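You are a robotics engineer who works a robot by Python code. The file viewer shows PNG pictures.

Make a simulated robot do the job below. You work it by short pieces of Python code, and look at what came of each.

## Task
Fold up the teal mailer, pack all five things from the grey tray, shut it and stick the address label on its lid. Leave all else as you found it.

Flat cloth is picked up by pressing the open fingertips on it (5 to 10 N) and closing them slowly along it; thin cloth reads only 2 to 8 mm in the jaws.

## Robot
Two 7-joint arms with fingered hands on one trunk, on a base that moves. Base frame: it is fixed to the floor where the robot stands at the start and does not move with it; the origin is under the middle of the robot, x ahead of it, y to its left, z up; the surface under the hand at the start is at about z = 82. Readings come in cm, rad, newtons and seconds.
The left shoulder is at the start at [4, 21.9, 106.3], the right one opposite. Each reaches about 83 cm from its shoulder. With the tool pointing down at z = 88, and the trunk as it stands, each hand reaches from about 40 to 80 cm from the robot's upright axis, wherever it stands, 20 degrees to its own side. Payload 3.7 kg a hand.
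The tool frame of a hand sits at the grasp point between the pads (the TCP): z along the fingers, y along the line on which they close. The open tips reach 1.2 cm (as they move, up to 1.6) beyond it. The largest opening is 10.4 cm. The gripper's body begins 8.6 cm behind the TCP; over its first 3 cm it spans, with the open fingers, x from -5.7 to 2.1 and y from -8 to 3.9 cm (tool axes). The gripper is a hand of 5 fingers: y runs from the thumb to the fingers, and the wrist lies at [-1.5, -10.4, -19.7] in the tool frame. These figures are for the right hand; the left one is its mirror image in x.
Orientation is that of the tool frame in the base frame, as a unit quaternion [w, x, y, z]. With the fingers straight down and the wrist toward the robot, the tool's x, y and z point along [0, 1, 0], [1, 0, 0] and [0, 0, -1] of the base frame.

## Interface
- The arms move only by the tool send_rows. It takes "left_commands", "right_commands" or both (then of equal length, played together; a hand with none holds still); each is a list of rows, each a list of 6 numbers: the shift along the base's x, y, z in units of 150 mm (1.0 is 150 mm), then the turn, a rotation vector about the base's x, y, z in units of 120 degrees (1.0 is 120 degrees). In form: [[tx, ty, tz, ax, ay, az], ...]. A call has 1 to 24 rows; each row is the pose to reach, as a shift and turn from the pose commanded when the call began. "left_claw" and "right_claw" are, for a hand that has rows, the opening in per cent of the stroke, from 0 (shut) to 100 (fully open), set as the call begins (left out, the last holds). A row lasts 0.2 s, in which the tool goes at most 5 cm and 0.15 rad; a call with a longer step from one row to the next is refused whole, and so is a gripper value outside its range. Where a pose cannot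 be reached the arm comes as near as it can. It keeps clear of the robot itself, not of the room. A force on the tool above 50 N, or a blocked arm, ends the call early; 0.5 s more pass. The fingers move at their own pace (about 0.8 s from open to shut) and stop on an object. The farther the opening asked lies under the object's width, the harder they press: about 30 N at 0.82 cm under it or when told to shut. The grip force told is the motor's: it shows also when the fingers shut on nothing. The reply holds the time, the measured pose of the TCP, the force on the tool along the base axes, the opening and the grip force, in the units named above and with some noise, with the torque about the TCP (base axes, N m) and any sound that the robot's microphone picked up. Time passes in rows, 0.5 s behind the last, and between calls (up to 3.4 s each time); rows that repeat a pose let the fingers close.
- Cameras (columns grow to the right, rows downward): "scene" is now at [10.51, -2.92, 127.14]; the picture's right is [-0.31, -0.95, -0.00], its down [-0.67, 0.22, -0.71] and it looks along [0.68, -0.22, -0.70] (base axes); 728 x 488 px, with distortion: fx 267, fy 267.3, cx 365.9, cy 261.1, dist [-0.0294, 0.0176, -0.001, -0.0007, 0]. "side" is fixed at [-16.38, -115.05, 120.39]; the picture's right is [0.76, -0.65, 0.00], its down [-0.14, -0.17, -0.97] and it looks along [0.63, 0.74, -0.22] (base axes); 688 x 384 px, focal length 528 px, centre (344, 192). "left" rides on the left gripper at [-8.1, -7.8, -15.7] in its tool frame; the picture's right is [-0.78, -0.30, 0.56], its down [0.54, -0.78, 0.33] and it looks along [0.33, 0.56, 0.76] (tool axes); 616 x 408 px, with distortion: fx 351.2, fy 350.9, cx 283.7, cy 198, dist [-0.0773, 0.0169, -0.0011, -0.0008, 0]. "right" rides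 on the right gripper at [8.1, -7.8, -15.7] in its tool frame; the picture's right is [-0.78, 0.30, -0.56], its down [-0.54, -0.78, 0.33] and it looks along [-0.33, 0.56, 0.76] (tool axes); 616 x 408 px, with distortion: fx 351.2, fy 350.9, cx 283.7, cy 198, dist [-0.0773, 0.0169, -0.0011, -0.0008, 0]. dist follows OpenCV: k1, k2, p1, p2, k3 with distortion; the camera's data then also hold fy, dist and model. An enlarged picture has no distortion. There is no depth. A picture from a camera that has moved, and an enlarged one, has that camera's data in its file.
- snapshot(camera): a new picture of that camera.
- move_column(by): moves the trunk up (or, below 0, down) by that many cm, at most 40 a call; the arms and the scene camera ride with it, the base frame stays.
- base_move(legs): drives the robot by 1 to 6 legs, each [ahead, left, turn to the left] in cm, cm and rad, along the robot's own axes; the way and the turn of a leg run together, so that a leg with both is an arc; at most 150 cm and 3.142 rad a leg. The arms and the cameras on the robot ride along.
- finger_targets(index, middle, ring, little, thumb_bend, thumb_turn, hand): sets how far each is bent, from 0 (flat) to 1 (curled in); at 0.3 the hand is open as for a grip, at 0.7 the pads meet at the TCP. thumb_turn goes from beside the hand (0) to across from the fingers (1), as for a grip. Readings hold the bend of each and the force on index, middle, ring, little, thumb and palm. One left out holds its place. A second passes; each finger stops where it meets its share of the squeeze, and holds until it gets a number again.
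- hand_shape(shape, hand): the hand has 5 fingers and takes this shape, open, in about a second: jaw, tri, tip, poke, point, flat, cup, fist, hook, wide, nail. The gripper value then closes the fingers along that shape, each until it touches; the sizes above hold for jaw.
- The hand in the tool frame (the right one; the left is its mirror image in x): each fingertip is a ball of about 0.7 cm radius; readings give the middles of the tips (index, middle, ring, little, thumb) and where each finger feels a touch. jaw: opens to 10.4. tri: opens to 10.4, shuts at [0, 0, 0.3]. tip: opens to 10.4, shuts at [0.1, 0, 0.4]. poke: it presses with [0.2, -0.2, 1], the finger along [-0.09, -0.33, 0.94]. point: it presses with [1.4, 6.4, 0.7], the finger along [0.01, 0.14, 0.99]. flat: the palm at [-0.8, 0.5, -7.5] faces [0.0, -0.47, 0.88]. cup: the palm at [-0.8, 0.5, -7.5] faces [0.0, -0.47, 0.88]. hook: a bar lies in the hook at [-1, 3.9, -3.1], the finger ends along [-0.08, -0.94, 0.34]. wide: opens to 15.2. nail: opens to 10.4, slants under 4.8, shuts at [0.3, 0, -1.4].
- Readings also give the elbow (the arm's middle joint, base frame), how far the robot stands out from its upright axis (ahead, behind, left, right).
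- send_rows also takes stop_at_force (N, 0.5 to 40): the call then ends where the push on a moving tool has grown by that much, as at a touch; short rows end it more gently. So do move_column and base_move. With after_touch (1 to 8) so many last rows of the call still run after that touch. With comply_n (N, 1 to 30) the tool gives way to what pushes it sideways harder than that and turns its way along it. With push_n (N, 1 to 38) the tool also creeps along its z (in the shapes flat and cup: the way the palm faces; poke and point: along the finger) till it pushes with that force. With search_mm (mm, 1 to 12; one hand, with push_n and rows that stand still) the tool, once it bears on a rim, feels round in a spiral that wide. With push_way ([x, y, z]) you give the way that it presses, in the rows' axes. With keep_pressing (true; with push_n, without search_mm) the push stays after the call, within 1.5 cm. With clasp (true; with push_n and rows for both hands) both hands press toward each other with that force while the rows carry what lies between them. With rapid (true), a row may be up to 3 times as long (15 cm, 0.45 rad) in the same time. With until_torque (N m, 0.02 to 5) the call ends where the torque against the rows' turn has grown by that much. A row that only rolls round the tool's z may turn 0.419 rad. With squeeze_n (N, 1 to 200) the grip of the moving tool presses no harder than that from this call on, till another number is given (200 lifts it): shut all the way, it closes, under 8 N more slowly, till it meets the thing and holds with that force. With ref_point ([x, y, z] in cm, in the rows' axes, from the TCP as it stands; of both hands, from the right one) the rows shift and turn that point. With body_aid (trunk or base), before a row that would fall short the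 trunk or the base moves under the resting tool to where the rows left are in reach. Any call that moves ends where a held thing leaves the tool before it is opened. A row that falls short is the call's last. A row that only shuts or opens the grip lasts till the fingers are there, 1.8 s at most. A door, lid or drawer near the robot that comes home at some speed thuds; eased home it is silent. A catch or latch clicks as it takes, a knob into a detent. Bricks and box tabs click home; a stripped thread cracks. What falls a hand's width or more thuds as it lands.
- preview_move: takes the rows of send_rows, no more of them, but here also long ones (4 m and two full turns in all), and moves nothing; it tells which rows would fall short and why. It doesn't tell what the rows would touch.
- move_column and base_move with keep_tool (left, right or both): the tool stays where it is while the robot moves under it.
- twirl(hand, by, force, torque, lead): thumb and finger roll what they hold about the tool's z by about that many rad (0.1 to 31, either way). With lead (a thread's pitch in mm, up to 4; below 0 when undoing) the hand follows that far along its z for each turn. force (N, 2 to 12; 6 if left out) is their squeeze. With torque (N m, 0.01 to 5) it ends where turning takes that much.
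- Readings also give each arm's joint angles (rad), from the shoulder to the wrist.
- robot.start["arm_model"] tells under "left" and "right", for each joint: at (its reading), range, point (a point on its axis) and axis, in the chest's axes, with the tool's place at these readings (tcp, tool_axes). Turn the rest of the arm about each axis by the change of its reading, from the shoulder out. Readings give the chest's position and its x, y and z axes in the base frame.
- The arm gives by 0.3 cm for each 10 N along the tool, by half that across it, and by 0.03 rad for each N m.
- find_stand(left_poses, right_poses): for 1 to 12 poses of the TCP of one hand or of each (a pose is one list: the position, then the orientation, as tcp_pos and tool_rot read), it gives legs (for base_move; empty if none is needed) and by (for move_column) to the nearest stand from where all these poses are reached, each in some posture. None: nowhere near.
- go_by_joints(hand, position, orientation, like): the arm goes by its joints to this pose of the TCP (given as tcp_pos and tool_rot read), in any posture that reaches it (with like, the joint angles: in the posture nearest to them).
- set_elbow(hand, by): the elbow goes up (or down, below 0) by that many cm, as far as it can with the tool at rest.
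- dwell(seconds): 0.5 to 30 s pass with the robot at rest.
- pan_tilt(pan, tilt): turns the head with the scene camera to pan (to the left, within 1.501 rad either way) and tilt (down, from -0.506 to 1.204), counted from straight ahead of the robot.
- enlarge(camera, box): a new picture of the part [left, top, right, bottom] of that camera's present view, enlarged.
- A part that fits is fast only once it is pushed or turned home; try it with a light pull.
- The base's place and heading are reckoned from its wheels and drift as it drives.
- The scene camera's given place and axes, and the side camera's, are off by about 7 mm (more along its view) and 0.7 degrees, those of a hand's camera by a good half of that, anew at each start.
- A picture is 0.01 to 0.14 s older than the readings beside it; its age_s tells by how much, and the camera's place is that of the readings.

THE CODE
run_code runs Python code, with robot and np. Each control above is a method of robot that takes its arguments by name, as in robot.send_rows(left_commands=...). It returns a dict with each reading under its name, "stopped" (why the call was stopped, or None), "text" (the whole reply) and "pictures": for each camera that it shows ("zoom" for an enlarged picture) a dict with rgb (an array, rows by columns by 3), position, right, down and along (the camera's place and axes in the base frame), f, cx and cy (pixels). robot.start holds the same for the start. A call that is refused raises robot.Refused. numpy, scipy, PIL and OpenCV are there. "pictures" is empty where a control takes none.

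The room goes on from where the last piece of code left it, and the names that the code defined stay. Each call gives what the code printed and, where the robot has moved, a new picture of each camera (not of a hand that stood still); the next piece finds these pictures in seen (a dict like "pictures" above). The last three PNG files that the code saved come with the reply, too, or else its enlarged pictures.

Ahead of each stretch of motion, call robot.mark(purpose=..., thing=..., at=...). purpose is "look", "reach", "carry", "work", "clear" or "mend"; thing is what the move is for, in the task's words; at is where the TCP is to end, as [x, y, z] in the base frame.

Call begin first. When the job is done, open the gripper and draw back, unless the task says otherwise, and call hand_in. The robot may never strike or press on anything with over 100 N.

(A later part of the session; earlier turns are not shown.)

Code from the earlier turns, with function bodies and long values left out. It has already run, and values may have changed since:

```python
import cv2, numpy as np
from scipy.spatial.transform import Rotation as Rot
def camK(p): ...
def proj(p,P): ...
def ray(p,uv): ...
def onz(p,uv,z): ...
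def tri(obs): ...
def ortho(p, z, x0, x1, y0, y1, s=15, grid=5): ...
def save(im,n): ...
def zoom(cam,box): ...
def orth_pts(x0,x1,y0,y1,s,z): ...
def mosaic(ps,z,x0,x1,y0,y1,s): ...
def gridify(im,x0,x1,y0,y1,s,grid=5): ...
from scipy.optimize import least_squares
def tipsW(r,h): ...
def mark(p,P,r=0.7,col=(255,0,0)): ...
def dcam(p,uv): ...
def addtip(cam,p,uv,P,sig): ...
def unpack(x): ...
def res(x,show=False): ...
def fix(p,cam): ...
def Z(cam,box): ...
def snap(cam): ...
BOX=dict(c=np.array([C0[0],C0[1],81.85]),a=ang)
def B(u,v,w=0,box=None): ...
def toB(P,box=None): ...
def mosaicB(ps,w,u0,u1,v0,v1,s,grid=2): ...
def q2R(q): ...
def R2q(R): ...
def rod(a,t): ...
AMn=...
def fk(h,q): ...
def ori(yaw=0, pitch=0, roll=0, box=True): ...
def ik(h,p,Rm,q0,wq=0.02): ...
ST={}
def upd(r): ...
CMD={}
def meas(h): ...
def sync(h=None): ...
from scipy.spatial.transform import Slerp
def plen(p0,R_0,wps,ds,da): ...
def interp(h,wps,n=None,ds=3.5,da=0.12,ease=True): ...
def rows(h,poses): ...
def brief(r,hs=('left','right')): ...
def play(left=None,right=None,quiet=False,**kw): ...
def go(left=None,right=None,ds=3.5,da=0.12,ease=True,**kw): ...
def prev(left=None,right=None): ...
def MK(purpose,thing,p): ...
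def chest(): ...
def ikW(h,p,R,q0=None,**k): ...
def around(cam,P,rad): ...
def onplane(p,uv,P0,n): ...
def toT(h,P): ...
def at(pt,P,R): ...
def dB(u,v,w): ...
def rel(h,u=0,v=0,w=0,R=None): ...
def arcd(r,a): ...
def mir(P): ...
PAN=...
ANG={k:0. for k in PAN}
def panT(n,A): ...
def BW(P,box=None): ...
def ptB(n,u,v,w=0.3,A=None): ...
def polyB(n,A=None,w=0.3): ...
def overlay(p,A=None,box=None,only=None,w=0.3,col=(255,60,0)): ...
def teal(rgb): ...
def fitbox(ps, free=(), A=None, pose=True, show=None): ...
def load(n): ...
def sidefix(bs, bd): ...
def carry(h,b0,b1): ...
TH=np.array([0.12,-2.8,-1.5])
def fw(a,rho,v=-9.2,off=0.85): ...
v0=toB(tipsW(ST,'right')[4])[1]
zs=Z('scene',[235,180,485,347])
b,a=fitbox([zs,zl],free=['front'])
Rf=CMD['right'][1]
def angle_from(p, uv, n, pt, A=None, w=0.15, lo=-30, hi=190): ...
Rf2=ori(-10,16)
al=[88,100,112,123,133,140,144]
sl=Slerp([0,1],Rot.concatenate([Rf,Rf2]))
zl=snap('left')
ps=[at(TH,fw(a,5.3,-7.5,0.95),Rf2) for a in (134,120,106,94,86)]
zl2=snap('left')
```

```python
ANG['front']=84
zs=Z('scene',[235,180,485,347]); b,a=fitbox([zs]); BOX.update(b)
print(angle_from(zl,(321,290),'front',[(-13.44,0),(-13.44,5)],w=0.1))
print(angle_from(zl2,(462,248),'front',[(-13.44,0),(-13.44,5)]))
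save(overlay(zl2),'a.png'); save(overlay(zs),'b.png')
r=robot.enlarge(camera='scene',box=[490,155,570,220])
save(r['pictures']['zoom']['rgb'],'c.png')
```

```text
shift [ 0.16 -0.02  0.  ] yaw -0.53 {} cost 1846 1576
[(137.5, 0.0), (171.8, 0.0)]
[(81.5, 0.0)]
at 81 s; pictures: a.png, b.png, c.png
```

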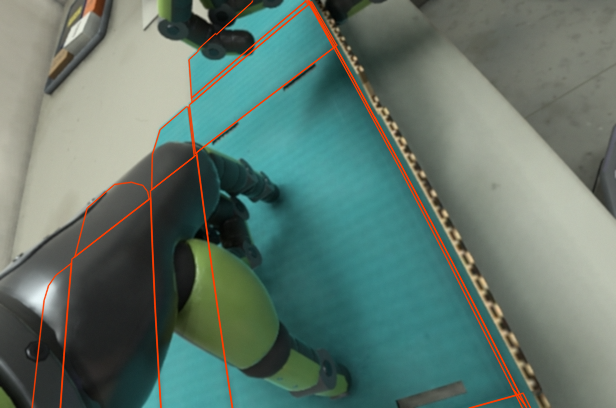

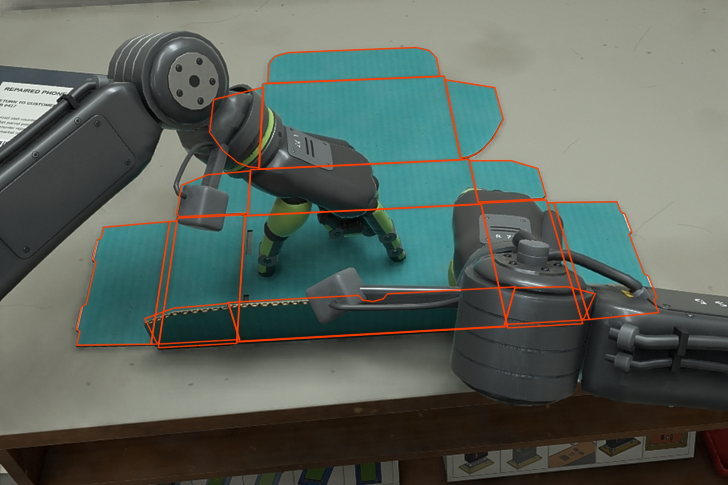

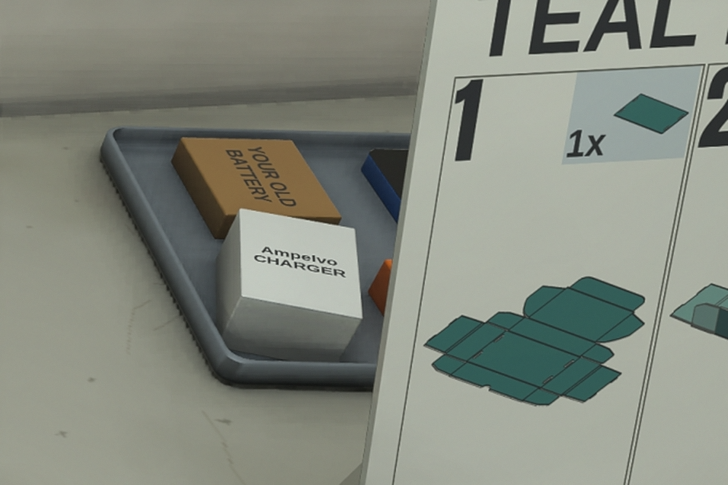

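```python
ANG['front']=80
print(BOX, toB(chest()[0]))
sc=snap('scene'); print('base front',onz(sc,(363,441),25),onz(sc,(363,441),35))
def Bdir(v): return B(*v)-B(0,0,0)
def hand_on_plane(al,de=0,ep=0):
    a=np.radians(al); x=Bdir((np.cos(a),0,np.sin(a))); y=Bdir((np.sin(a),0,-np.cos(a)))
    R=Rot.from_matrix(np.c_[x,y,np.cross(x,y)])
    return R*Rot.from_euler('y',-np.radians(ep))*Rot.from_euler('x',-np.radians(de))
def bw(al,r,v,off=0.85):
    a=np.radians(al); return B(7.15+r*np.cos(a)+off*np.sin(a),v,0.15+r*np.sin(a)-off*np.cos(a))
RING=np.array([-2.75,2.5,0.0])
seq=[(15,5,8,-12),(30,20,5,-8),(60,45,0,0),(90,72,0,12),(110,88,-5,22),(130,100,-10,30)]
for fwd in (0,4,7,10):
  for dz in (0,-8):
    q=np.array(ST['right_joint angles']); out=[]
    for al,ah,de,ep in seq:
        p,R=at(RING,bw(al,9.6,-10),hand_on_plane(ah,de,ep))
        q,e1,e2,mg,P=ikW('right',p-[fwd,0,dz],R,q); out.append('%4.2f'%mg if e1<0.1 and e2<0.01 else ' -- ')
    print(fwd,dz,out,q, 'wrist',toB(P[5]+chest()[0]+[fwd,0,dz]))
zr=around('right',tipsW(ST,'left')[0]+[0,0,3],6); save(zr['rgb'],'a.png')
zl=around('left',tipsW(ST,'right')[0]+[0,0,1],4); save(zl['rgb'],'b.png')
```

```text
{'c': array([ 46.47, -31.25,  81.85]), 'a': np.float64(-0.009331999729260784)} [-53.68   2.59  32.33]
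base front [[ 17.1 -29.2  25. ]] [[ 15.82 -29.18  35.  ]]
0 0 [' -- ', ' -- ', '0.77', '0.90', '0.96', '0.81'] [ 0.47  0.64 -0.37  1.69  1.5  -0.89  0.42] wrist [ -9.37 -27.77  18.15]
0 -8 [' -- ', '0.36', '0.83', '0.98', '0.87', '0.72'] [ 0.66  0.75 -0.45  1.78  1.52 -0.92  0.63] wrist [ -9.36 -27.76  18.15]
4 0 ['0.19', '0.70', '0.88', '0.94', '0.78', '0.64'] [ 0.35  0.72 -0.34  1.85  1.48 -0.85  0.49] wrist [ -9.37 -27.8   18.15]
4 -8 ['0.51', '0.77', '0.87', '0.86', '0.70', '0.55'] [ 0.55  0.84 -0.41  1.94  1.51 -0.87  0.72] wrist [ -9.36 -27.8   18.15]
7 0 ['0.69', '0.85', '0.92', '0.80', '0.66', '0.53'] [ 0.26  0.78 -0.31  1.97  1.47 -0.8   0.53] wrist [ -9.36 -27.83  18.16]
7 -8 ['0.71', '0.81', '0.90', '0.72', '0.57', '0.44'] [ 0.47  0.91 -0.38  2.06  1.5  -0.83  0.77] wrist [ -9.36 -27.83  18.15]
10 0 ['0.80', '0.88', '0.95', '0.68', '0.54', '0.42'] [ 0.16  0.85 -0.29  2.07  1.46 -0.74  0.57] wrist [ -9.36 -27.85  18.16]
10 -8 ['0.76', '0.85', '0.92', '0.60', '0.46', '0.33'] [ 0.37  0.98 -0.33  2.17  1.49 -0.78  0.82] wrist [ -9.36 -27.85  18.16]
at 86 s; pictures: a.png, b.png
```

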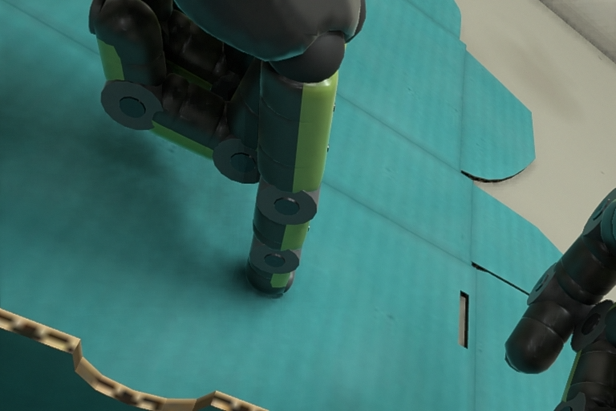

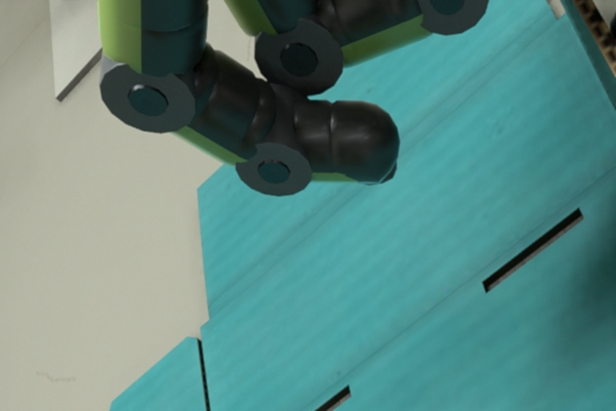

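```python
p,R=meas('left'); ex=R.apply([1,0,0]); print(ST['left_fingertips'])
print('L open index PIP,DIP',toT('left',onplane(zr,[(287,206),(274,259)],p+ex*(-0.2-0.75),ex)),'MCP',toT('left',onplane(zr,[(303,55)],p+ex*(-0.5),ex)),'tip',toT('left',onplane(zr,[(270,277)],p+ex*(-0.2),ex)))
print('L curled middle PIP,DIP',toT('left',onplane(zr,[(238,163),(131,106)],p+ex*(0.9-0.75),ex)))
p,R=meas('right'); ex=R.apply([1,0,0]); print(ST['right_fingertips'])
print('R nail index PIP,DIP',toT('right',onplane(zl,[(148,98),(274,172)],p+ex*(0.2+0.75),ex)),'tip',toT('right',onplane(zl,[(358,141)],p+ex*0.2,ex)),'nail',toT('right',onplane(zl,[(396,170)],p+ex*0.2,ex)))
print('R curled middle PIP,DIP',toT('right',onplane(zl,[(299,60),(448,0)],p+ex*(-0.9+0.75),ex)))
```

```text
[[-0.16, 5.51, 0.38], [0.9, -0.4, -4.67], [2.49, -0.72, -5.5], [3.61, -0.92, -6.22], [0.02, -5.96, 0.08]]
L open index PIP,DIP [[-0.95  4.5  -3.04]
 [-0.95  5.06 -0.94]] MCP [[-0.5   2.98 -7.07]] tip [[-0.2   5.52  0.67]]
L curled middle PIP,DIP [[ 0.15  3.05 -2.75]
 [ 0.15  0.22 -2.92]]
[[0.08, 2.77, -1.42], [-0.93, -0.34, -4.76], [-2.5, -0.68, -5.47], [-3.69, -0.78, -6.16], [0.13, -2.82, -1.51]]
R nail index PIP,DIP [[ 0.95  5.23 -4.18]
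 [ 0.95  4.03 -2.05]] tip [[ 0.2   2.56 -1.51]] nail [[ 0.2   2.16 -0.63]]
R curled middle PIP,DIP [[-0.15  2.92 -3.16]
 [-0.15  0.1  -3.18]]
at 86 s; pictures: none, as the robot has not moved
```

```python
zc=Z('scene',[480,135,700,295]); zc2=Z('side',[430,135,688,384]); 
save(zc['rgb'],'a.png'); save(zc2['rgb'],'b.png'); print(zc['rgb'].shape,zc2['rgb'].shape)
zd=Z('scene',[205,190,295,260]); save(zd['rgb'],'c.png')
```

```text
(485, 728, 3) (384, 688, 3)
at 89 s; pictures: a.png, b.png, c.png
```

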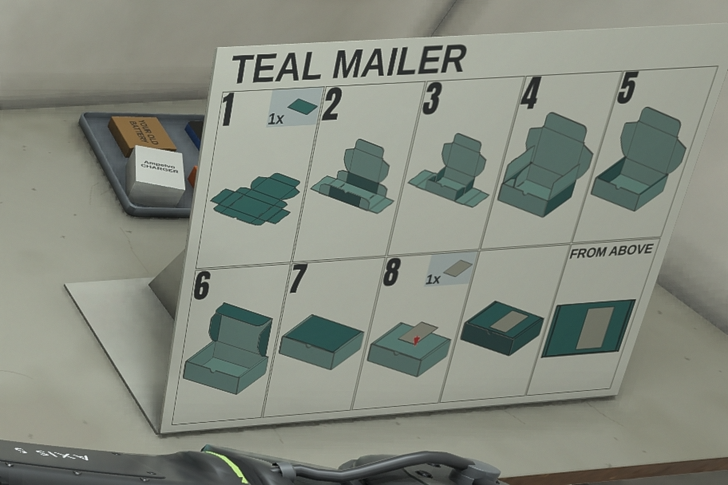

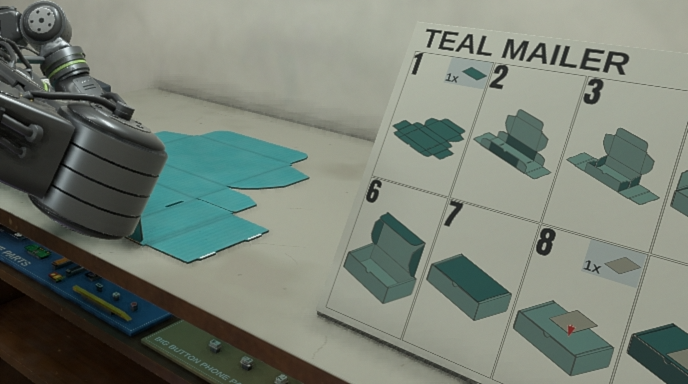

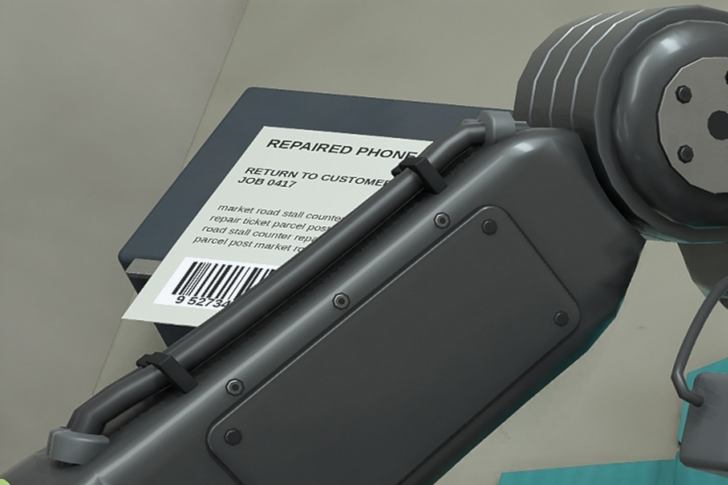

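```python
ctl,e=tri([(zc,(217,47)),(zc2,(417,22))]); print('card top left',ctl,e,toB(ctl))
cbl,e=tri([(zc,(160,433)),(zc2,(317,311))]); print('card bottom left',cbl,e,toB(cbl))
cbr=onz(zc,(620,396),cbl[2])[0]; print('bottom right',cbr, 'plate back',onz(zc,(64,285),82.1))
print('tray',onz(zc,[(80,114),(128,209)],83.3))
# hand model (right hand, tool frame): capsules (a,b,r)
def finger(x,tip,dx=0):
    M=np.array([x+dx,3.0,-7.3]); tip=np.array(tip,float); d=tip-M; L=np.linalg.norm(d); n=np.array([0,-d[2],d[1]])/L
    bulge=np.sqrt(max(0.05,4.25**2-(L/2)**2))*0.85
    P=M+d*0.52+n*bulge; D=M+d*0.82+n*bulge*0.55
    return [(M,P,0.9),(P,D,0.8),(D,tip,0.72)]
def handcaps(h,shape,op):
    y=0.7+5.2*op/100; C=[]
    def curled(x,s): 
        a=np.array([x,3.0,-7.3-s]);b=np.array([x,3.0,-3.0-s]);c=np.array([x,0.15,-3.1-s]);d=np.array([x,-0.4,-4.7-s]); return [(a,b,.9),(b,c,.85),(c,d,.72)]
    A=lambda *v:np.array(v,float)
    if shape=='jaw':
        for x,z in((0.6,0.35),(-1.1,0.4),(-2.75,0),(-4.25,-1.5)): C+=finger(x,(x,y,z))
    else:
        C+=curled(-0.9,0)+curled(-2.5,0.7)+curled(-3.9,1.4)
        if shape=='nail' and op<=46: C+=[(A(.6,3,-7.3),A(.2,y+2.2,-3.9),.9),(A(.2,y+2.2,-3.9),A(.15,y+1.3,-2.05),.85),(A(.2,y+1.3,-2.05),A(.15,y,-1.45),.75)]
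        else: C+=finger(0.1,(0.1,y,0.3),0.5)
    if shape=='nail' and op<=46: C+=[(A(.1,-y,-1.5),A(.1,-y-2.35,-2.1),.85),(A(.1,-y-2.35,-2.1),A(.1,-y-1.8,-5.6),.95),(A(.1,-y-1.8,-6.6),A(0,-4.5,-10),1.6)]
    elif shape=='poke': C+=[(A(.6,-.3,-4.1),A(.5,-3.5,-5),.9),(A(.5,-3.5,-6),A(0,-4,-10),1.6)]
    else: C+=[(A(0,-y,.2),A(0,-1.2-y*.72,-5.2),.85),(A(0,-1.5-y*.66,-6.4),A(0,-4.3,-10),1.6)]
    for x in(0.6,-1.8,-4.0): C+=[(A(x,2.3,-8.2),A(x*.6-.6,-3.5,-12),1.8)]
    C+=[(A(-1.5,-4.5,-12.5),A(-1.5,-7.2,-15.5),3.6),(A(8.1,-8.3,-16.5),A(8.1,-8.8,-17.5),2.4),(A(3,-8,-18),A(8.1,-8.5,-17.5),1.0)]
    if h=='left': C=[(a*[-1,1,1],b*[-1,1,1],r) for a,b,r in C]
    return C
def spheres(h,pose,shape,op,arm=None):
    p,R=pose; S=[]
    for a,b,r in handcaps(h,shape,op):
        n=max(2,int(np.linalg.norm(a-b)/0.7)+1)
        S+=[np.r_[x,r] for x in p+R.apply(np.linspace(a,b,n))]
    S+=[np.r_[p+R.apply([1.5 if h=='left' else -1.5,-10.4,-19.7]),5.0]]
    if arm is not None:
        S+=[np.r_[x,4.8] for x in np.linspace(arm[5],arm[3],12)]+[np.r_[arm[3],7]]+[np.r_[x,6] for x in np.linspace(arm[3],arm[1],8)]
    return np.array(S)
def d_poly(S,P):
    n=np.cross(P[1]-P[0],P[2]-P[1])
    k=2
    while np.linalg.norm(n)<1e-6: k+=1; n=np.cross(P[1]-P[0],P[k]-P[1])
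    n/=np.linalg.norm(n); e1=(P[1]-P[0])/np.linalg.norm(P[1]-P[0]); e2=np.cross(n,e1)
    Q=np.c_[(P-P[0])@e1,(P-P[0])@e2].astype(np.float32); X=S[:,:3]-P[0]
    di=np.array([max(0,-cv2.pointPolygonTest(Q,(float(x@e1),float(x@e2)),True)) for x in X])
    return np.hypot(di,X@n)-S[:,3]
CARD=np.array([cbl,ctl,ctl+cbr-cbl,cbr])
def clear(S,A=None,box=None,skip=(),lim=1.0,pose=None):
    out={}
    for n in PAN:
        if n in skip: continue
        d=d_poly(S,BW(polyB(n,A,0.15),box))-0.15; i=d.argmin()
        if d[i]<lim: out[n]=(round(float(d[i]),1),)+((tuple(np.round(pose[1].inv().apply(S[i,:3]-pose[0]),0).tolist()),) if pose else ())
    out['card']=round(float(d_poly(S,CARD).min()),1)
    m=S[:,0]>32; out['table']=round(float((S[m,2]-S[m,3]).min()-81.85),1) if m.any() else 99
    return out
def d_ss(S,T): return round(float((np.linalg.norm(S[:,None,:3]-T[None,:,:3],axis=2)-S[:,None,3]-T[None,:,3]).min()),1)
def armW(h,pose,q0=None,off=(0,0,0)):
    q,e1,e2,mg,P=ikW(h,pose[0]-off,pose[1],q0); c,A=chest(); return q,(round(mg,2) if e1<0.15 and e2<0.015 else None),P@A.T+c+off
RING=np.array([-2.75,1.75,0.0])
Lhold=(B(-2.5,0.5,1.1),ori(-90,0,0)); 
Lhold=(Lhold[0],Rot.from_rotvec(Bdir((0,-1,0))*np.radians(22))*Lhold[1]); print('hold wrist',toB(Lhold[0]+Lhold[1].apply([1.5,-10.4,-19.7])))
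SL=spheres('left',Lhold,'nail',100)
q=None
for al,ah,de,ep,v in [(9,0,8,-25,-17.5),(9,0,8,-25,-10.5),(20,8,6,-22,-10.5),(40,25,0,-12,-10.3),(60,45,0,0,-10.3),(90,72,0,12,-10.3),(110,88,-5,22,-10.3),(130,104,-10,30,-10.3)]:
    ps=at(RING,bw(al,9.8,v),hand_on_plane(ah,de,ep)); q,mg,P=armW('right',ps,q,(6,0,0)); S=spheres('right',ps,'jaw',20,P)
    A=dict(ANG,back=al); print(al,mg,'wr',toB(P[5]),'el',toB(P[3]),clear(S,A,pose=ps,lim=0.6),'LR',d_ss(S,SL),'| L',clear(SL,A,skip=['base'],lim=0.3,pose=Lhold))
```

```text
card top left [ 56.13 -71.41 108.47] [0.02, 0.02] [ 10.04 -40.07  26.62]
card bottom left [ 41.22 -71.89  82.38] [0.04, 0.04] [ -4.87 -40.68   0.53]
bottom right [  42.03 -113.97   82.38] plate back [[ 60.22 -71.25  82.1 ]]
tray [[ 89.7  -84.62  83.3 ]
 [ 70.36 -81.97  83.3 ]]
hold wrist [-8.49 10.9  19.93]
9 0.63 wr [ 10.56 -34.2   15.66] el [-18.61 -32.67  18.58] {'card': 1.7, 'table': -0.4} LR 20.2 | L {'card': 34.6, 'table': 0.1}
9 0.77 wr [ 10.56 -27.2   15.66] el [-18.49 -31.09  17.41] {'lid': (0.0, (-3.0, 2.0, -0.0)), 'ebR': (-1.3, (-4.0, 2.0, -8.0)), 'dR': (-0.9, (1.0, 1.0, -3.0)), 'card': 7.3, 'table': -0.4} LR 16.6 | L {'card': 34.6, 'table': 0.1}
20 0.85 wr [  9.02 -27.98  15.96] el [-20.02 -32.31  16.  ] {'lid': (0.0, (-3.0, 2.0, -0.0)), 'ebR': (-0.9, (-4.0, 2.0, -8.0)), 'dR': (-1.0, (1.0, 1.0, -4.0)), 'card': 6.7, 'table': 0.6} LR 16.2 | L {'card': 34.6, 'table': 0.1}
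40 0.85 wr [  7.44 -29.86  15.63] el [-21.74 -32.56  13.93] {'lid': (-0.0, (-3.0, 2.0, -0.0)), 'ebR': (0.3, (-4.0, 2.0, -8.0)), 'dR': (-0.9, (-3.0, 1.0, -1.0)), 'card': 5.3, 'table': 2.3} LR 15.2 | L {'card': 34.6, 'table': 0.1}
60 0.9 wr [  5.05 -30.03  17.72] el [-23.63 -34.3   13.13] {'lid': (-0.0, (-3.0, 2.0, -0.0)), 'dR': (-0.9, (-3.0, 1.0, -2.0)), 'card': 5.3, 'table': 5.1} LR 13.8 | L {'card': 34.6, 'table': 0.1}
90 0.88 wr [ -1.95 -29.33  18.78] el [-29.1  -36.89  10.58] {'lid': (-0.0, (-3.0, 2.0, 0.0)), 'dR': (-1.0, (-3.0, 1.0, -4.0)), 'card': 7.8, 'table': 8.1} LR 8.5 | L {'card': 34.6, 'table': 0.1}
110 0.72 wr [ -5.51 -29.04  18.93] el [-31.91 -38.4   10.15] {'lid': (-0.0, (-3.0, 2.0, -0.0)), 'dR': (-1.0, (-0.0, -3.0, -6.0)), 'card': 9.9, 'table': 8.1} LR 5.8 | L {'card': 34.6, 'table': 0.1}
130 0.57 wr [ -9.69 -28.33  17.63] el [-35.58 -39.57   9.55] {'lid': (-0.2, (-0.0, -2.0, -1.0)), 'dR': (-1.2, (0.0, -3.0, -7.0)), 'card': 12.5, 'table': 7.0} LR 4.5 | L {'lid': (-2.9, (2.0, -7.0, -15.0)), 'tuck': (-3.4, (2.0, -10.0, -20.0)), 'dL': (-0.8, (2.0, -7.0, -16.0)), 'card': 34.6, 'table': 0.1}
at 89 s; pictures: none, as the robot has not moved
```

```python
def finger(x,tip,dx=0):
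    M=np.array([x+dx,3.0,-7.3]); tip=np.array(tip,float); d=tip-M; L=np.linalg.norm(d); n=np.array([0,d[2],-d[1]])/L
    bulge=np.sqrt(max(0.05,4.2**2-(max(L,7.9)/2)**2))*0.6
    P=M+d*0.53+n*bulge; D=M+d*0.82+n*bulge*0.55
    return [(M,P,0.9),(P,D,0.8),(D,tip,0.72)]
def rollB(R,deg): return Rot.from_rotvec(Bdir((0,-1,0))*np.radians(deg))*R   # wrist towards the robot
Lhold=(B(-2.6,0.5,1.1),rollB(ori(-90),25)); SL=spheres('left',Lhold,'nail',100)
q=None; op=32; RING=np.array([-2.75,0.8+5.2*op/100,0.0])
for al,ah,de,ep,v in [(11,0,10,-25,-16),(11,0,10,-22,-11),(20,10,4,-18,-11),(40,28,-4,-10,-10.8),(60,48,-6,0,-10.8),(90,76,-6,10,-10.8),(110,94,-6,18,-10.8),(130,112,-6,28,-10.8)]:
    ps=at(RING,bw(al,10,v),hand_on_plane(ah,de,ep)); q,mg,P=armW('right',ps,q,(6,0,0)); S=spheres('right',ps,'jaw',op,P)
    A=dict(ANG,back=al); print(al,mg,'wr',toB(P[5]),'el',toB(P[3]),clear(S,A,pose=ps,lim=0.6),'LR',d_ss(S,SL),'| L',clear(SL,A,skip=['base'],lim=0.3,pose=Lhold))
Lw=at([-0.3,0,-1.4],B(-8.15,2,5.0),ori(-10,8))
print(armW('left',Lw,None,(6,0,0))[:2],armW('left',(Lw[0]+[1.3,0,10],Lw[1]),None,(6,0,0))[:2],armW('left',Lhold,None,(6,0,0))[:2])
print(clear(spheres('left',Lw,'nail',30),pose=Lw))
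```

```text
11 0.69 wr [ 11.   -32.11  17.36] el [-18.29 -32.74  19.26] {'card': 3.3, 'table': -0.2} LR 19.6 | L {'card': 34.6, 'table': 0.1}
11 0.69 wr [ 11.85 -27.4   17.36] el [-17.27 -30.6   19.22] {'lid': (0.2, (-3.0, 2.0, 0.0)), 'ebR': (-0.2, (-4.0, 3.0, -6.0)), 'dR': (-0.7, (-4.0, 2.0, -2.0)), 'card': 7.2, 'table': -0.2} LR 17.3 | L {'card': 34.6, 'table': 0.1}
20 0.82 wr [  9.82 -29.25  16.  ] el [-19.42 -31.81  16.48] {'lid': (0.2, (-3.0, 2.0, -0.0)), 'ebR': (0.1, (-4.0, 2.0, -8.0)), 'dR': (-0.5, (-4.0, 2.0, -2.0)), 'card': 5.8, 'table': 0.7} LR 17.3 | L {'card': 34.6, 'table': 0.1}
40 0.82 wr [  7.89 -31.28  14.98] el [-21.44 -31.95  13.85] {'lid': (0.1, (-3.0, 2.0, -0.0)), 'dR': (-0.4, (-4.0, 2.0, -2.0)), 'card': 4.2, 'table': 2.5} LR 16.0 | L {'card': 34.6, 'table': 0.1}
60 0.82 wr [  5.72 -31.77  16.53] el [-23.35 -33.36  12.71] {'lid': (0.1, (-3.0, 2.0, 0.0)), 'dR': (-0.3, (-4.0, 2.0, -2.0)), 'card': 3.6, 'table': 5.2} LR 14.2 | L {'card': 34.6, 'table': 0.1}
90 0.94 wr [ -1.27 -31.23  17.49] el [-29.19 -35.54   9.48] {'lid': (0.1, (-3.0, 2.0, -0.0)), 'dR': (-0.3, (-4.0, 2.0, -2.0)), 'card': 5.5, 'table': 8.1} LR 8.9 | L {'card': 34.6, 'table': 0.1}
110 0.72 wr [ -6.75 -30.35  16.74] el [-34.   -36.32   7.58] {'lid': (0.1, (-3.0, 2.0, -0.0)), 'dR': (-0.2, (-4.0, 2.0, -2.0)), 'card': 9.0, 'table': 8.2} LR 6.2 | L {'card': 34.6, 'table': 0.1}
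130 0.53 wr [-12.72 -28.72  14.47] el [-39.76 -36.69   6.27] {'lid': (0.1, (-3.0, 2.0, 0.0)), 'dR': (-0.2, (-4.0, 2.0, -2.0)), 'card': 13.1, 'table': 7.1} LR 5.1 | L {'lid': (-2.0, (1.0, -7.0, -15.0)), 'tuck': (-3.4, (2.0, -10.0, -20.0)), 'dL': (-0.3, (1.0, -7.0, -16.0)), 'card': 34.6, 'table': 0.1}
(array([ 1.29,  0.38, -1.72,  2.18,  0.44, -1.59,  1.66]), np.float64(0.31)) (array([ 1.76,  0.36, -1.78,  2.21,  0.85, -1.47,  1.78]), np.float64(0.28)) (array([ 0.94,  0.49, -1.25,  1.89,  0.88, -0.98, -0.42]), np.float64(0.61))
{'front': (-0.6, (1.0, 0.0, -3.0)), 'card': 40.3, 'table': 3.9}
at 89 s; pictures: none, as the robot has not moved
```

```python
def check(left=None,right=None,sh=None,A=None,off=(0,0,0),skip=(),lim=0.5,ds=3.5,da=0.12,box=None,start=None,q0=None):
    sh=sh or {}; d={h:w for h,w in(('left',left),('right',right)) if w is not None}
    sv=dict(CMD)
    if start: CMD.update(start)
    n=max(len(interp(h,w,None,ds,da)) for h,w in d.items())
    P={h:(interp(h,d[h],n,ds,da) if h in d else [CMD[h]]*n) for h in('left','right')}; CMD.update(sv)
    q=dict(q0 or {}); worst={}; mgs={'left':9,'right':9}
    for i in range(n):
        S={}
        for h in P:
            if h in d or i==0: q[h],mg,arm=armW(h,P[h][i],q.get(h),np.array(off,float)); mgs[h]=min(mgs[h],-1 if mg is None else mg); q[h+'a']=arm
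            s=sh.get(h,(ST[h+'_shape'],100*ST[h+'_width']/10.4)); S[h]=spheres(h,P[h][i],*s,q[h+'a'])
            if h in d:
                for k,v in clear(S[h],A,box,skip,lim,P[h][i]).items():
                    v=v if isinstance(v,tuple) else (v,)
                    if (h,k) not in worst or v[0]<worst[(h,k)][0]: worst[(h,k)]=v+(i,)
        x=d_ss(S['left'],S['right'])
        if 'LR' not in worst or x<worst['LR'][0]: worst['LR']=(x,i)
    print('rows',n,'margins',mgs,worst); return {h:q[h] for h in('left','right')}
def mixR(Ra,Rb,t): return Slerp([0,1],Rot.concatenate([Ra,Rb]))(t)
Rins=hand_on_plane(0,10,-25); Pins=at(RING,B(17.2,-16.2,1.75),Rins)
Rw=ori(-3,6); Lw=(B(-7.95,0,4.6),Rw); Lpre=(B(-8.3,0,8.6),Rw)
Rn=CMD['right'][1]
pL=[rel('left',0,1,5),(B(-2,3,10),ori(-55,2)),Lpre]
pR=[rel('right',-1.3,-2,3.5),(B(-4,-20,13),mixR(Rn,Rins,0.3)),(B(4,-21,11),mixR(Rn,Rins,0.7))]
qq=check(pL,pR,sh={'left':('nail',100),'right':('nail',40)})
check([Lw],[(B(15,-19,6),mixR(Rn,Rins,0.95)),Pins],sh={'left':('jaw',40),'right':('jaw',32)},off=(6,0,0),start={'left':Lpre,'right':(pR[-1][0]+[6,0,0],pR[-1][1])},q0=qq)
prev(left=pL,right=pR)
```

```text
rows 16 margins {'left': np.float64(0.49), 'right': np.float64(0.26)} {('left', 'card'): (37.4, 0), ('left', 'table'): (2.0, 0), ('right', 'front'): (0.2, (0.0, -3.0, -2.0), 0), ('right', 'card'): (8.9, 15), ('right', 'table'): (6.0, 0), 'LR': (7.1, 0)}
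rows 8 margins {'left': np.float64(0.35), 'right': np.float64(0.69)} {('left', 'card'): (36.9, 6), ('left', 'table'): (3.3, 7), ('right', 'card'): (1.7, 4), ('right', 'table'): (0.4, 7), 'LR': (13.9, 7)}
every row is in reach
left fingertips at the last pose, as now bent (base frame): [[43.4, -31.4, 88.8], [37.2, -30.0, 93.2], [36.9, -28.4, 94.0], [36.7, -27.3, 94.6], [32.0, -30.6, 87.9]]
right fingertips at the last pose, as now bent (base frame): [[51.0, -55.0, 91.5], [48.6, -56.1, 95.4], [46.9, -56.5, 95.6], [45.6, -57.1, 95.6], [49.4, -51.9, 96.0]]
at 91 s; pictures: scene, side
```

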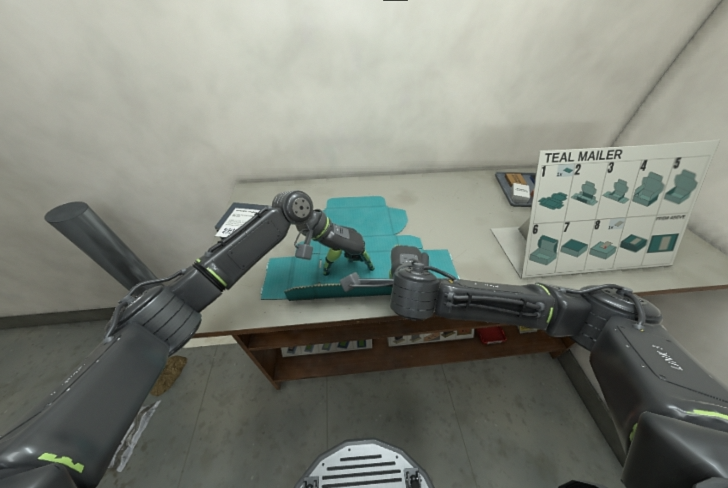

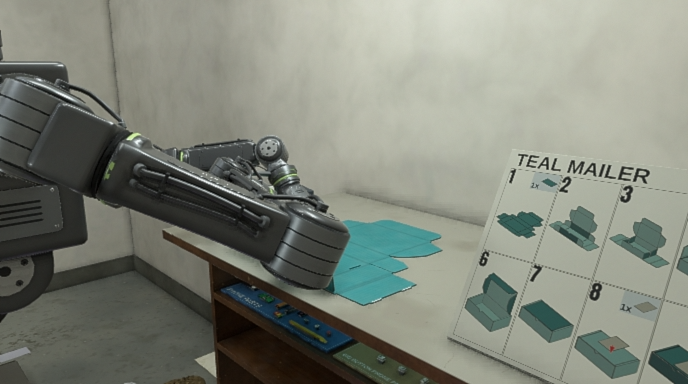

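```python
pR=[rel('right',-1.3,-2,3.5),(B(-4,-17,13),mixR(Rn,Rins,0.3)),(B(5,-16.5,11),mixR(Rn,Rins,0.75))]
MK('reach','front wall and lid of the mailer',Lpre[0])
go(pL,pR,left_claw=45,right_claw=32)
upd(robot.hand_shape(shape='jaw',hand='left')); upd(robot.hand_shape(shape='jaw',hand='right'))
r=upd(robot.base_move(legs=[[6,0,0]],keep_tool='left')); sync(); brief(r)
zs=Z('scene',[225,190,495,370]); b,a=fitbox([zs]); save(overlay(zs,a,b),'a.png')
print(ST['robot x, y, heading'],toB(np.array(ST['right_elbow'])))
def drawS(im,p,S,col=(255,0,255)):
    for s,uv in zip(S,proj(p,S[:,:3])):
        d=(s[:3]-p['position'])@p['along']
        if d>3: cv2.circle(im,(int(uv[0]),int(uv[1])),int(s[3]*p['f']/d),col,1)
    return im
zd=Z('side',[130,100,480,320]); q,mg,P=armW('right',meas('right'))
save(drawS(zd['rgb'].copy(),zd,spheres('right',meas('right'),'jaw',100,P)[::3]),'b.png')
```

```text
t 96.5 stopped: None
  left B [-8.65  0.05  6.74] err [-0.35  0.05 -1.86] rot 0.017 F [-1.2, 0.2, 0.2] T [0.01, -0.04, -0.01] w 4.63 ff [0.0, 0.0, 0.0, 0.1, 0.1, 0.0]
  right B [  4.86 -16.68  11.08] err [-0.14 -0.18  0.08] rot 0.003 F [0.4, 0.0, -0.4] T [0.02, -0.01, 0.0] w 3.24 ff [0.1, 0.0, 0.1, 0.0, 0.1, 0.0]
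  > left joints allow a turn about the tool's z of: [4.189, -0.349]
  > right joints allow a turn about the tool's z of: [1.222, -1.396]
t 100.9 stopped: None
  left B [-8.73  0.07  6.62] err [0. 0. 0.] rot 0.000 F [0.1, 0.7, 0.2] T [0.03, 0.03, -0.01] w 10.27 ff [0.1, 0.1, 0.0, 0.0, 0.0, 0.0]
  right B [ 10.71 -16.66  10.96] err [0. 0. 0.] rot 0.000 F [1.1, -0.3, -0.3] T [0.01, 0.0, 0.01] w 9.73 ff [0.1, 0.0, 0.0, 0.0, 0.1, 0.0]
shift [0.08 0.05 0.  ] yaw -0.34 {} cost 1880 1610
[-1.36, -28.17, -0.012] [-22.76 -38.19  18.61]
at 103 s; pictures: scene, right, left, side, a.png, b.png
```

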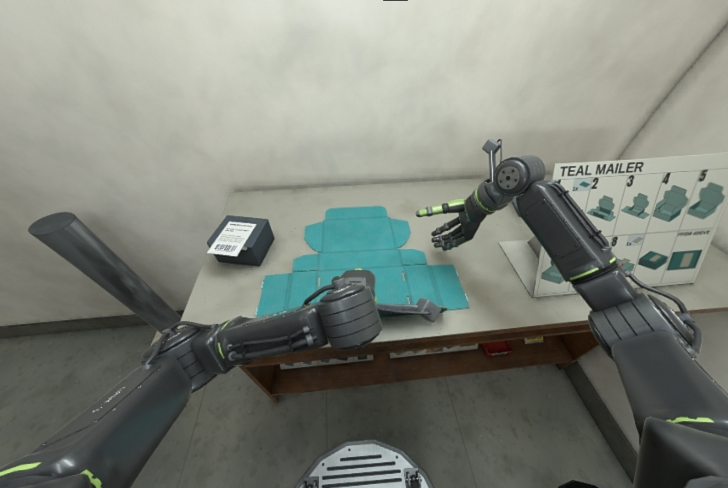

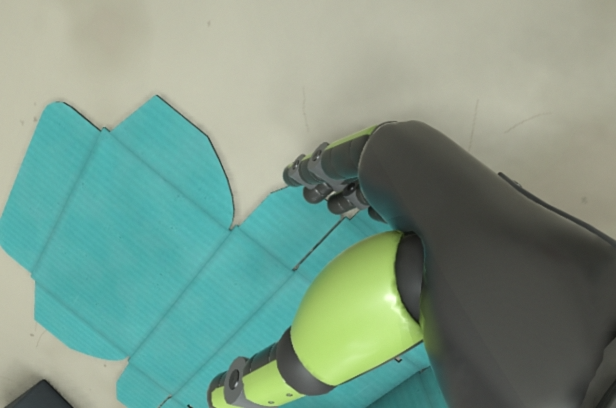

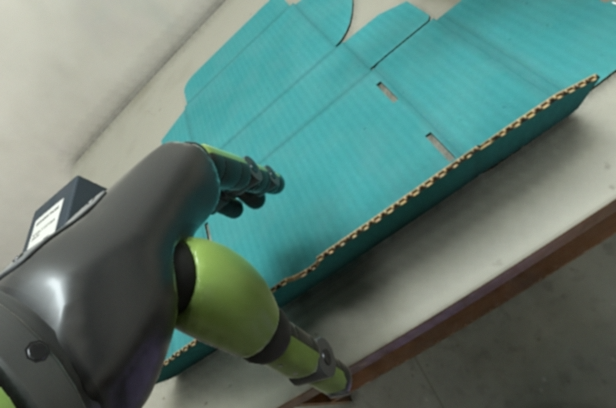

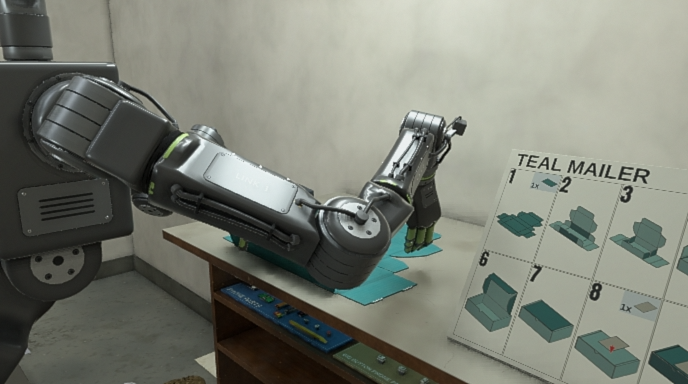

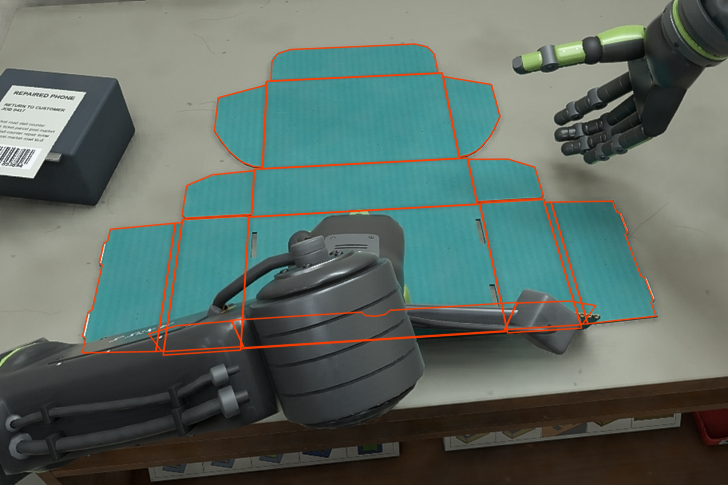

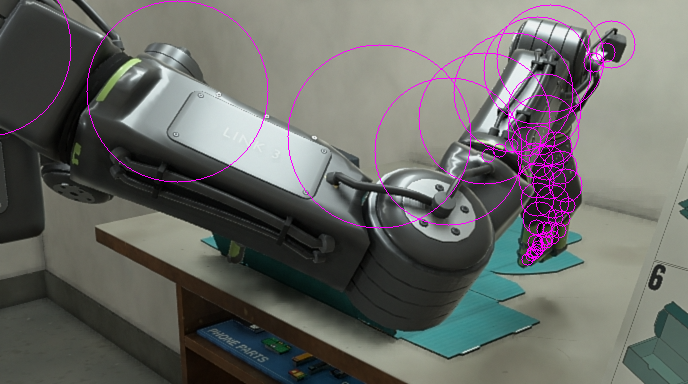

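```python
BOX.update(b); zl=snap('left')
print(angle_from(zl,(440,175),'front',[(-13.44,0),(-13.44,5)]))
def armW(h,pose,q0=None,off=(0,0,0)):
    q0=np.array(ST[h+'_joint angles'] if q0 is None else q0,float); c,A=chest(); m=AMn[h]
    p=A.T@(pose[0]-off-c); Rm=A.T@pose[1].as_matrix(); lo,hi=m['rg'][:,0]+0.02,m['rg'][:,1]-0.02; mid=(lo+hi)/2; hw=(hi-lo)/2
    def f(q):
        t,R,P,Ax=fk(h,q); return np.r_[(t-p)/10,Rot.from_matrix(R@Rm.T).as_rotvec(),0.02*(q-q0),0.012*((q-mid)/hw)**3]
    def jac(q):
        t,R,P,Ax=fk(h,q); return np.r_[np.cross(Ax,t-P).T/10,Ax.T,0.02*np.eye(7),np.diag(0.036*((q-mid)/hw)**2/hw)]
    q=least_squares(f,np.clip(q0,lo+1e-3,hi-1e-3),jac,bounds=(lo,hi),max_nfev=40).x
    t,R,P,Ax=fk(h,q); ok=np.linalg.norm(t-p)<0.15 and np.linalg.norm(Rot.from_matrix(R@Rm.T).as_rotvec())<0.015
    return q,(round(float(min((q-lo).min(),(hi-q).min())),2) if ok else None),P@A.T+c+off
Rins=hand_on_plane(0,10,-25); Pins=at(RING,B(17.2,-16.0,1.75),Rins)
pR=[(Pins[0]+dB(-0.5,0.8,3.5),Rins),Pins]
check(None,pR,sh={'left':('jaw',40),'right':('jaw',32)}); prev(right=pR)
```

```text
[(70.8, 0.01)]
rows 7 margins {'left': 0.04, 'right': 0.51} {('right', 'card'): (3.5, 6), ('right', 'table'): (0.4, 6), 'LR': (13.1, 6)}
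every row is in reach
right fingertips at the last pose, as now bent (base frame): [[66.5, -49.0, 80.2], [65.0, -48.2, 80.2], [63.3, -47.8, 80.3], [61.2, -48.8, 80.8], [66.8, -47.1, 91.9]]
at 106 s; pictures: scene, side
```

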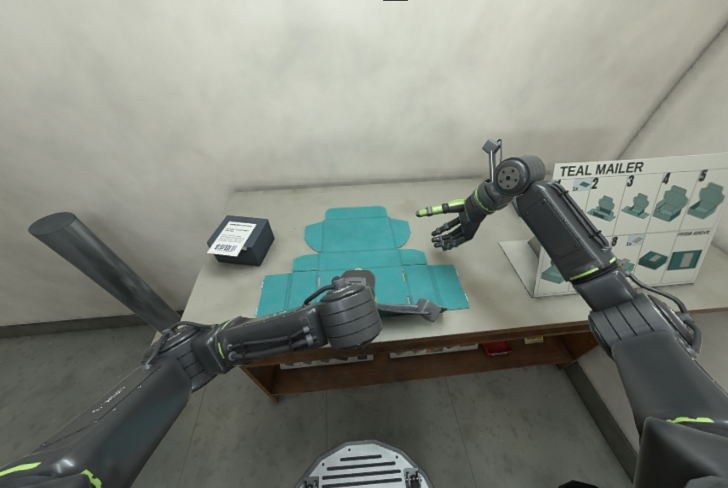

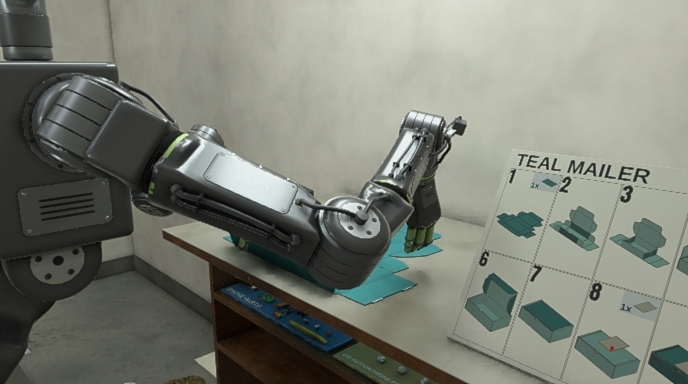

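```python
ANG['front']=71
print(ST['left_joint angles'])
Rw=ori(-8,12); Lw=(B(-8.65,0,4.45),Rw)
def tiltB(P,deg,u0=33.2):
    q=toB(P); a=np.radians(deg); d=np.array([q[0]-u0,q[2]]); return B(u0+d[0]*np.cos(a)+d[1]*np.sin(a),q[1],-d[0]*np.sin(a)+d[1]*np.cos(a))
Lup=(tiltB(Lw[0],15),ori(-8,6)); print(toB(Lup[0]))
prev(left=[Lw,Lup])
```

```text
[0.86, 0.195, -1.211, 2.157, 0.216, -1.962, 1.267]
[-6.07 -0.   15.13]
every row is in reach
left fingertips at the last pose, as now bent (base frame): [[46.0, -32.6, 97.4], [46.4, -30.9, 97.3], [46.7, -29.4, 97.7], [46.4, -27.7, 99.6], [34.5, -30.3, 96.2]]
at 108 s; pictures: scene, side
```

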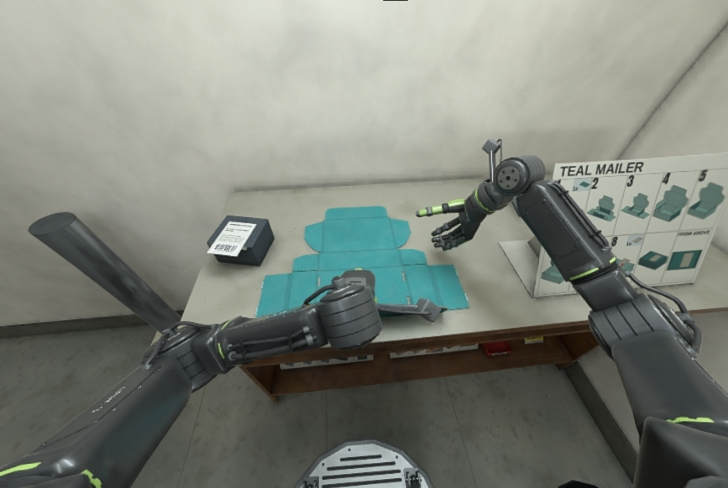

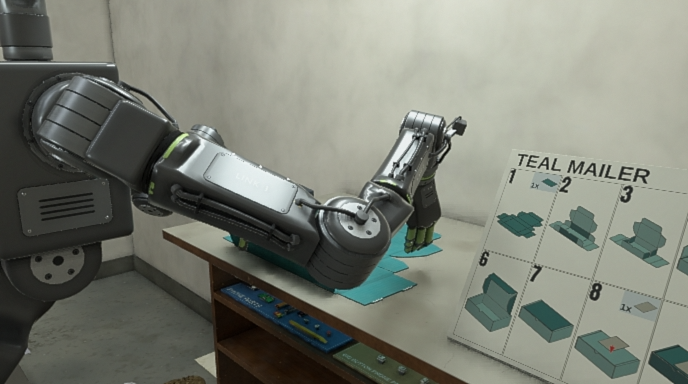

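```python
MK('reach','front wall of the mailer',Lw[0])
go(left=[Lw],right=[(Pins[0]+dB(0.3,-0.7,3.0),Rins)],left_claw=25,right_claw=32,quiet=True)
r=play(left=[CMD['left']]*2,left_claw=0,squeeze_n=14); print(ST['left_fingertips'])
MK('work','tip the mailer up',Lup[0])
r=go(left=[(tiltB(Lw[0],7),ori(-8,9)),Lup],right=[(Pins[0]+dB(0.3,-0.7,1.5),Rins),(Pins[0]+dB(0.3,-0.3,0.1),Rins)],ds=1.6)
print(toB(tipsW(ST,'right')))
save(around('side',B(15,-12,4),12)['rgb'],'a.png'); save(around('scene',B(15,-12,4),12)['rgb'],'b.png')
```

```text
t 112.1 stopped: None
  left B [-8.79  0.11  4.4 ] err [-0.14  0.11 -0.05] rot 0.005 F [-0.8, -0.3, -0.2] T [0.04, -0.02, -0.07] w 0.01 ff [5.9, 3.6, 2.7, 0.1, 12.2, 0.1]
  > left_mean force: [0.1, 0.02, 0.14]
  > left_touch: [[-0.6, 0.16, 0.37], [1.05, 0.05, 0.44], [2.77, -0.36, -0.01], -, [0.01, -0.25, 0.21]]
  > right_mean force: [-0.15, 0.12, -0.05]
  > left joints allow a turn about the tool's z of: [4.538, -0.175]
[[-0.56, 0.73, 0.37], [1.1, 0.51, 0.38], [2.73, 0.2, 0.12], [4.25, 0.17, -1.15], [-0.03, -0.83, 0.3]]
t 114.3 stopped: None
  left B [-6.13 -0.04 15.31] err [-0.06 -0.04  0.18] rot 0.002 F [0.8, -0.1, -0.2] T [-0.02, -0.02, -0.01] w 0.01 ff [6.8, 2.9, 2.3, 0.1, 12.1, 0.0]
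  right B [ 20.24 -17.49   4.95] err [ 0.06 -0.41  0.67] rot 0.015 F [-2.9, -2.5, 13.1] T [-0.6, 0.5, 0.02] w 3.16 ff [0.0, 13.9, 0.0, 0.0, 0.0, 0.0]
  > left_touch: [[-0.59, 0.22, 0.4], [1.05, -0.06, 0.37], [2.58, -0.46, -0.01], -, [0.0, -0.2, 0.37]]
  > right_touch: [-, [-1.16, 5.52, -3.05], -, -, -]
  > left joints allow a turn about the tool's z of: [4.189, -1.571]
  > right joints allow a turn about the tool's z of: [0.175, -1.396]
[[ 20.81 -17.76   2.53]
 [ 19.24 -16.98   2.9 ]
 [ 17.63 -16.71   2.45]
 [ 15.63 -17.15   2.55]
 [ 20.61 -16.73   7.38]]
at 114 s; pictures: scene, right, left, side, a.png, b.png
```

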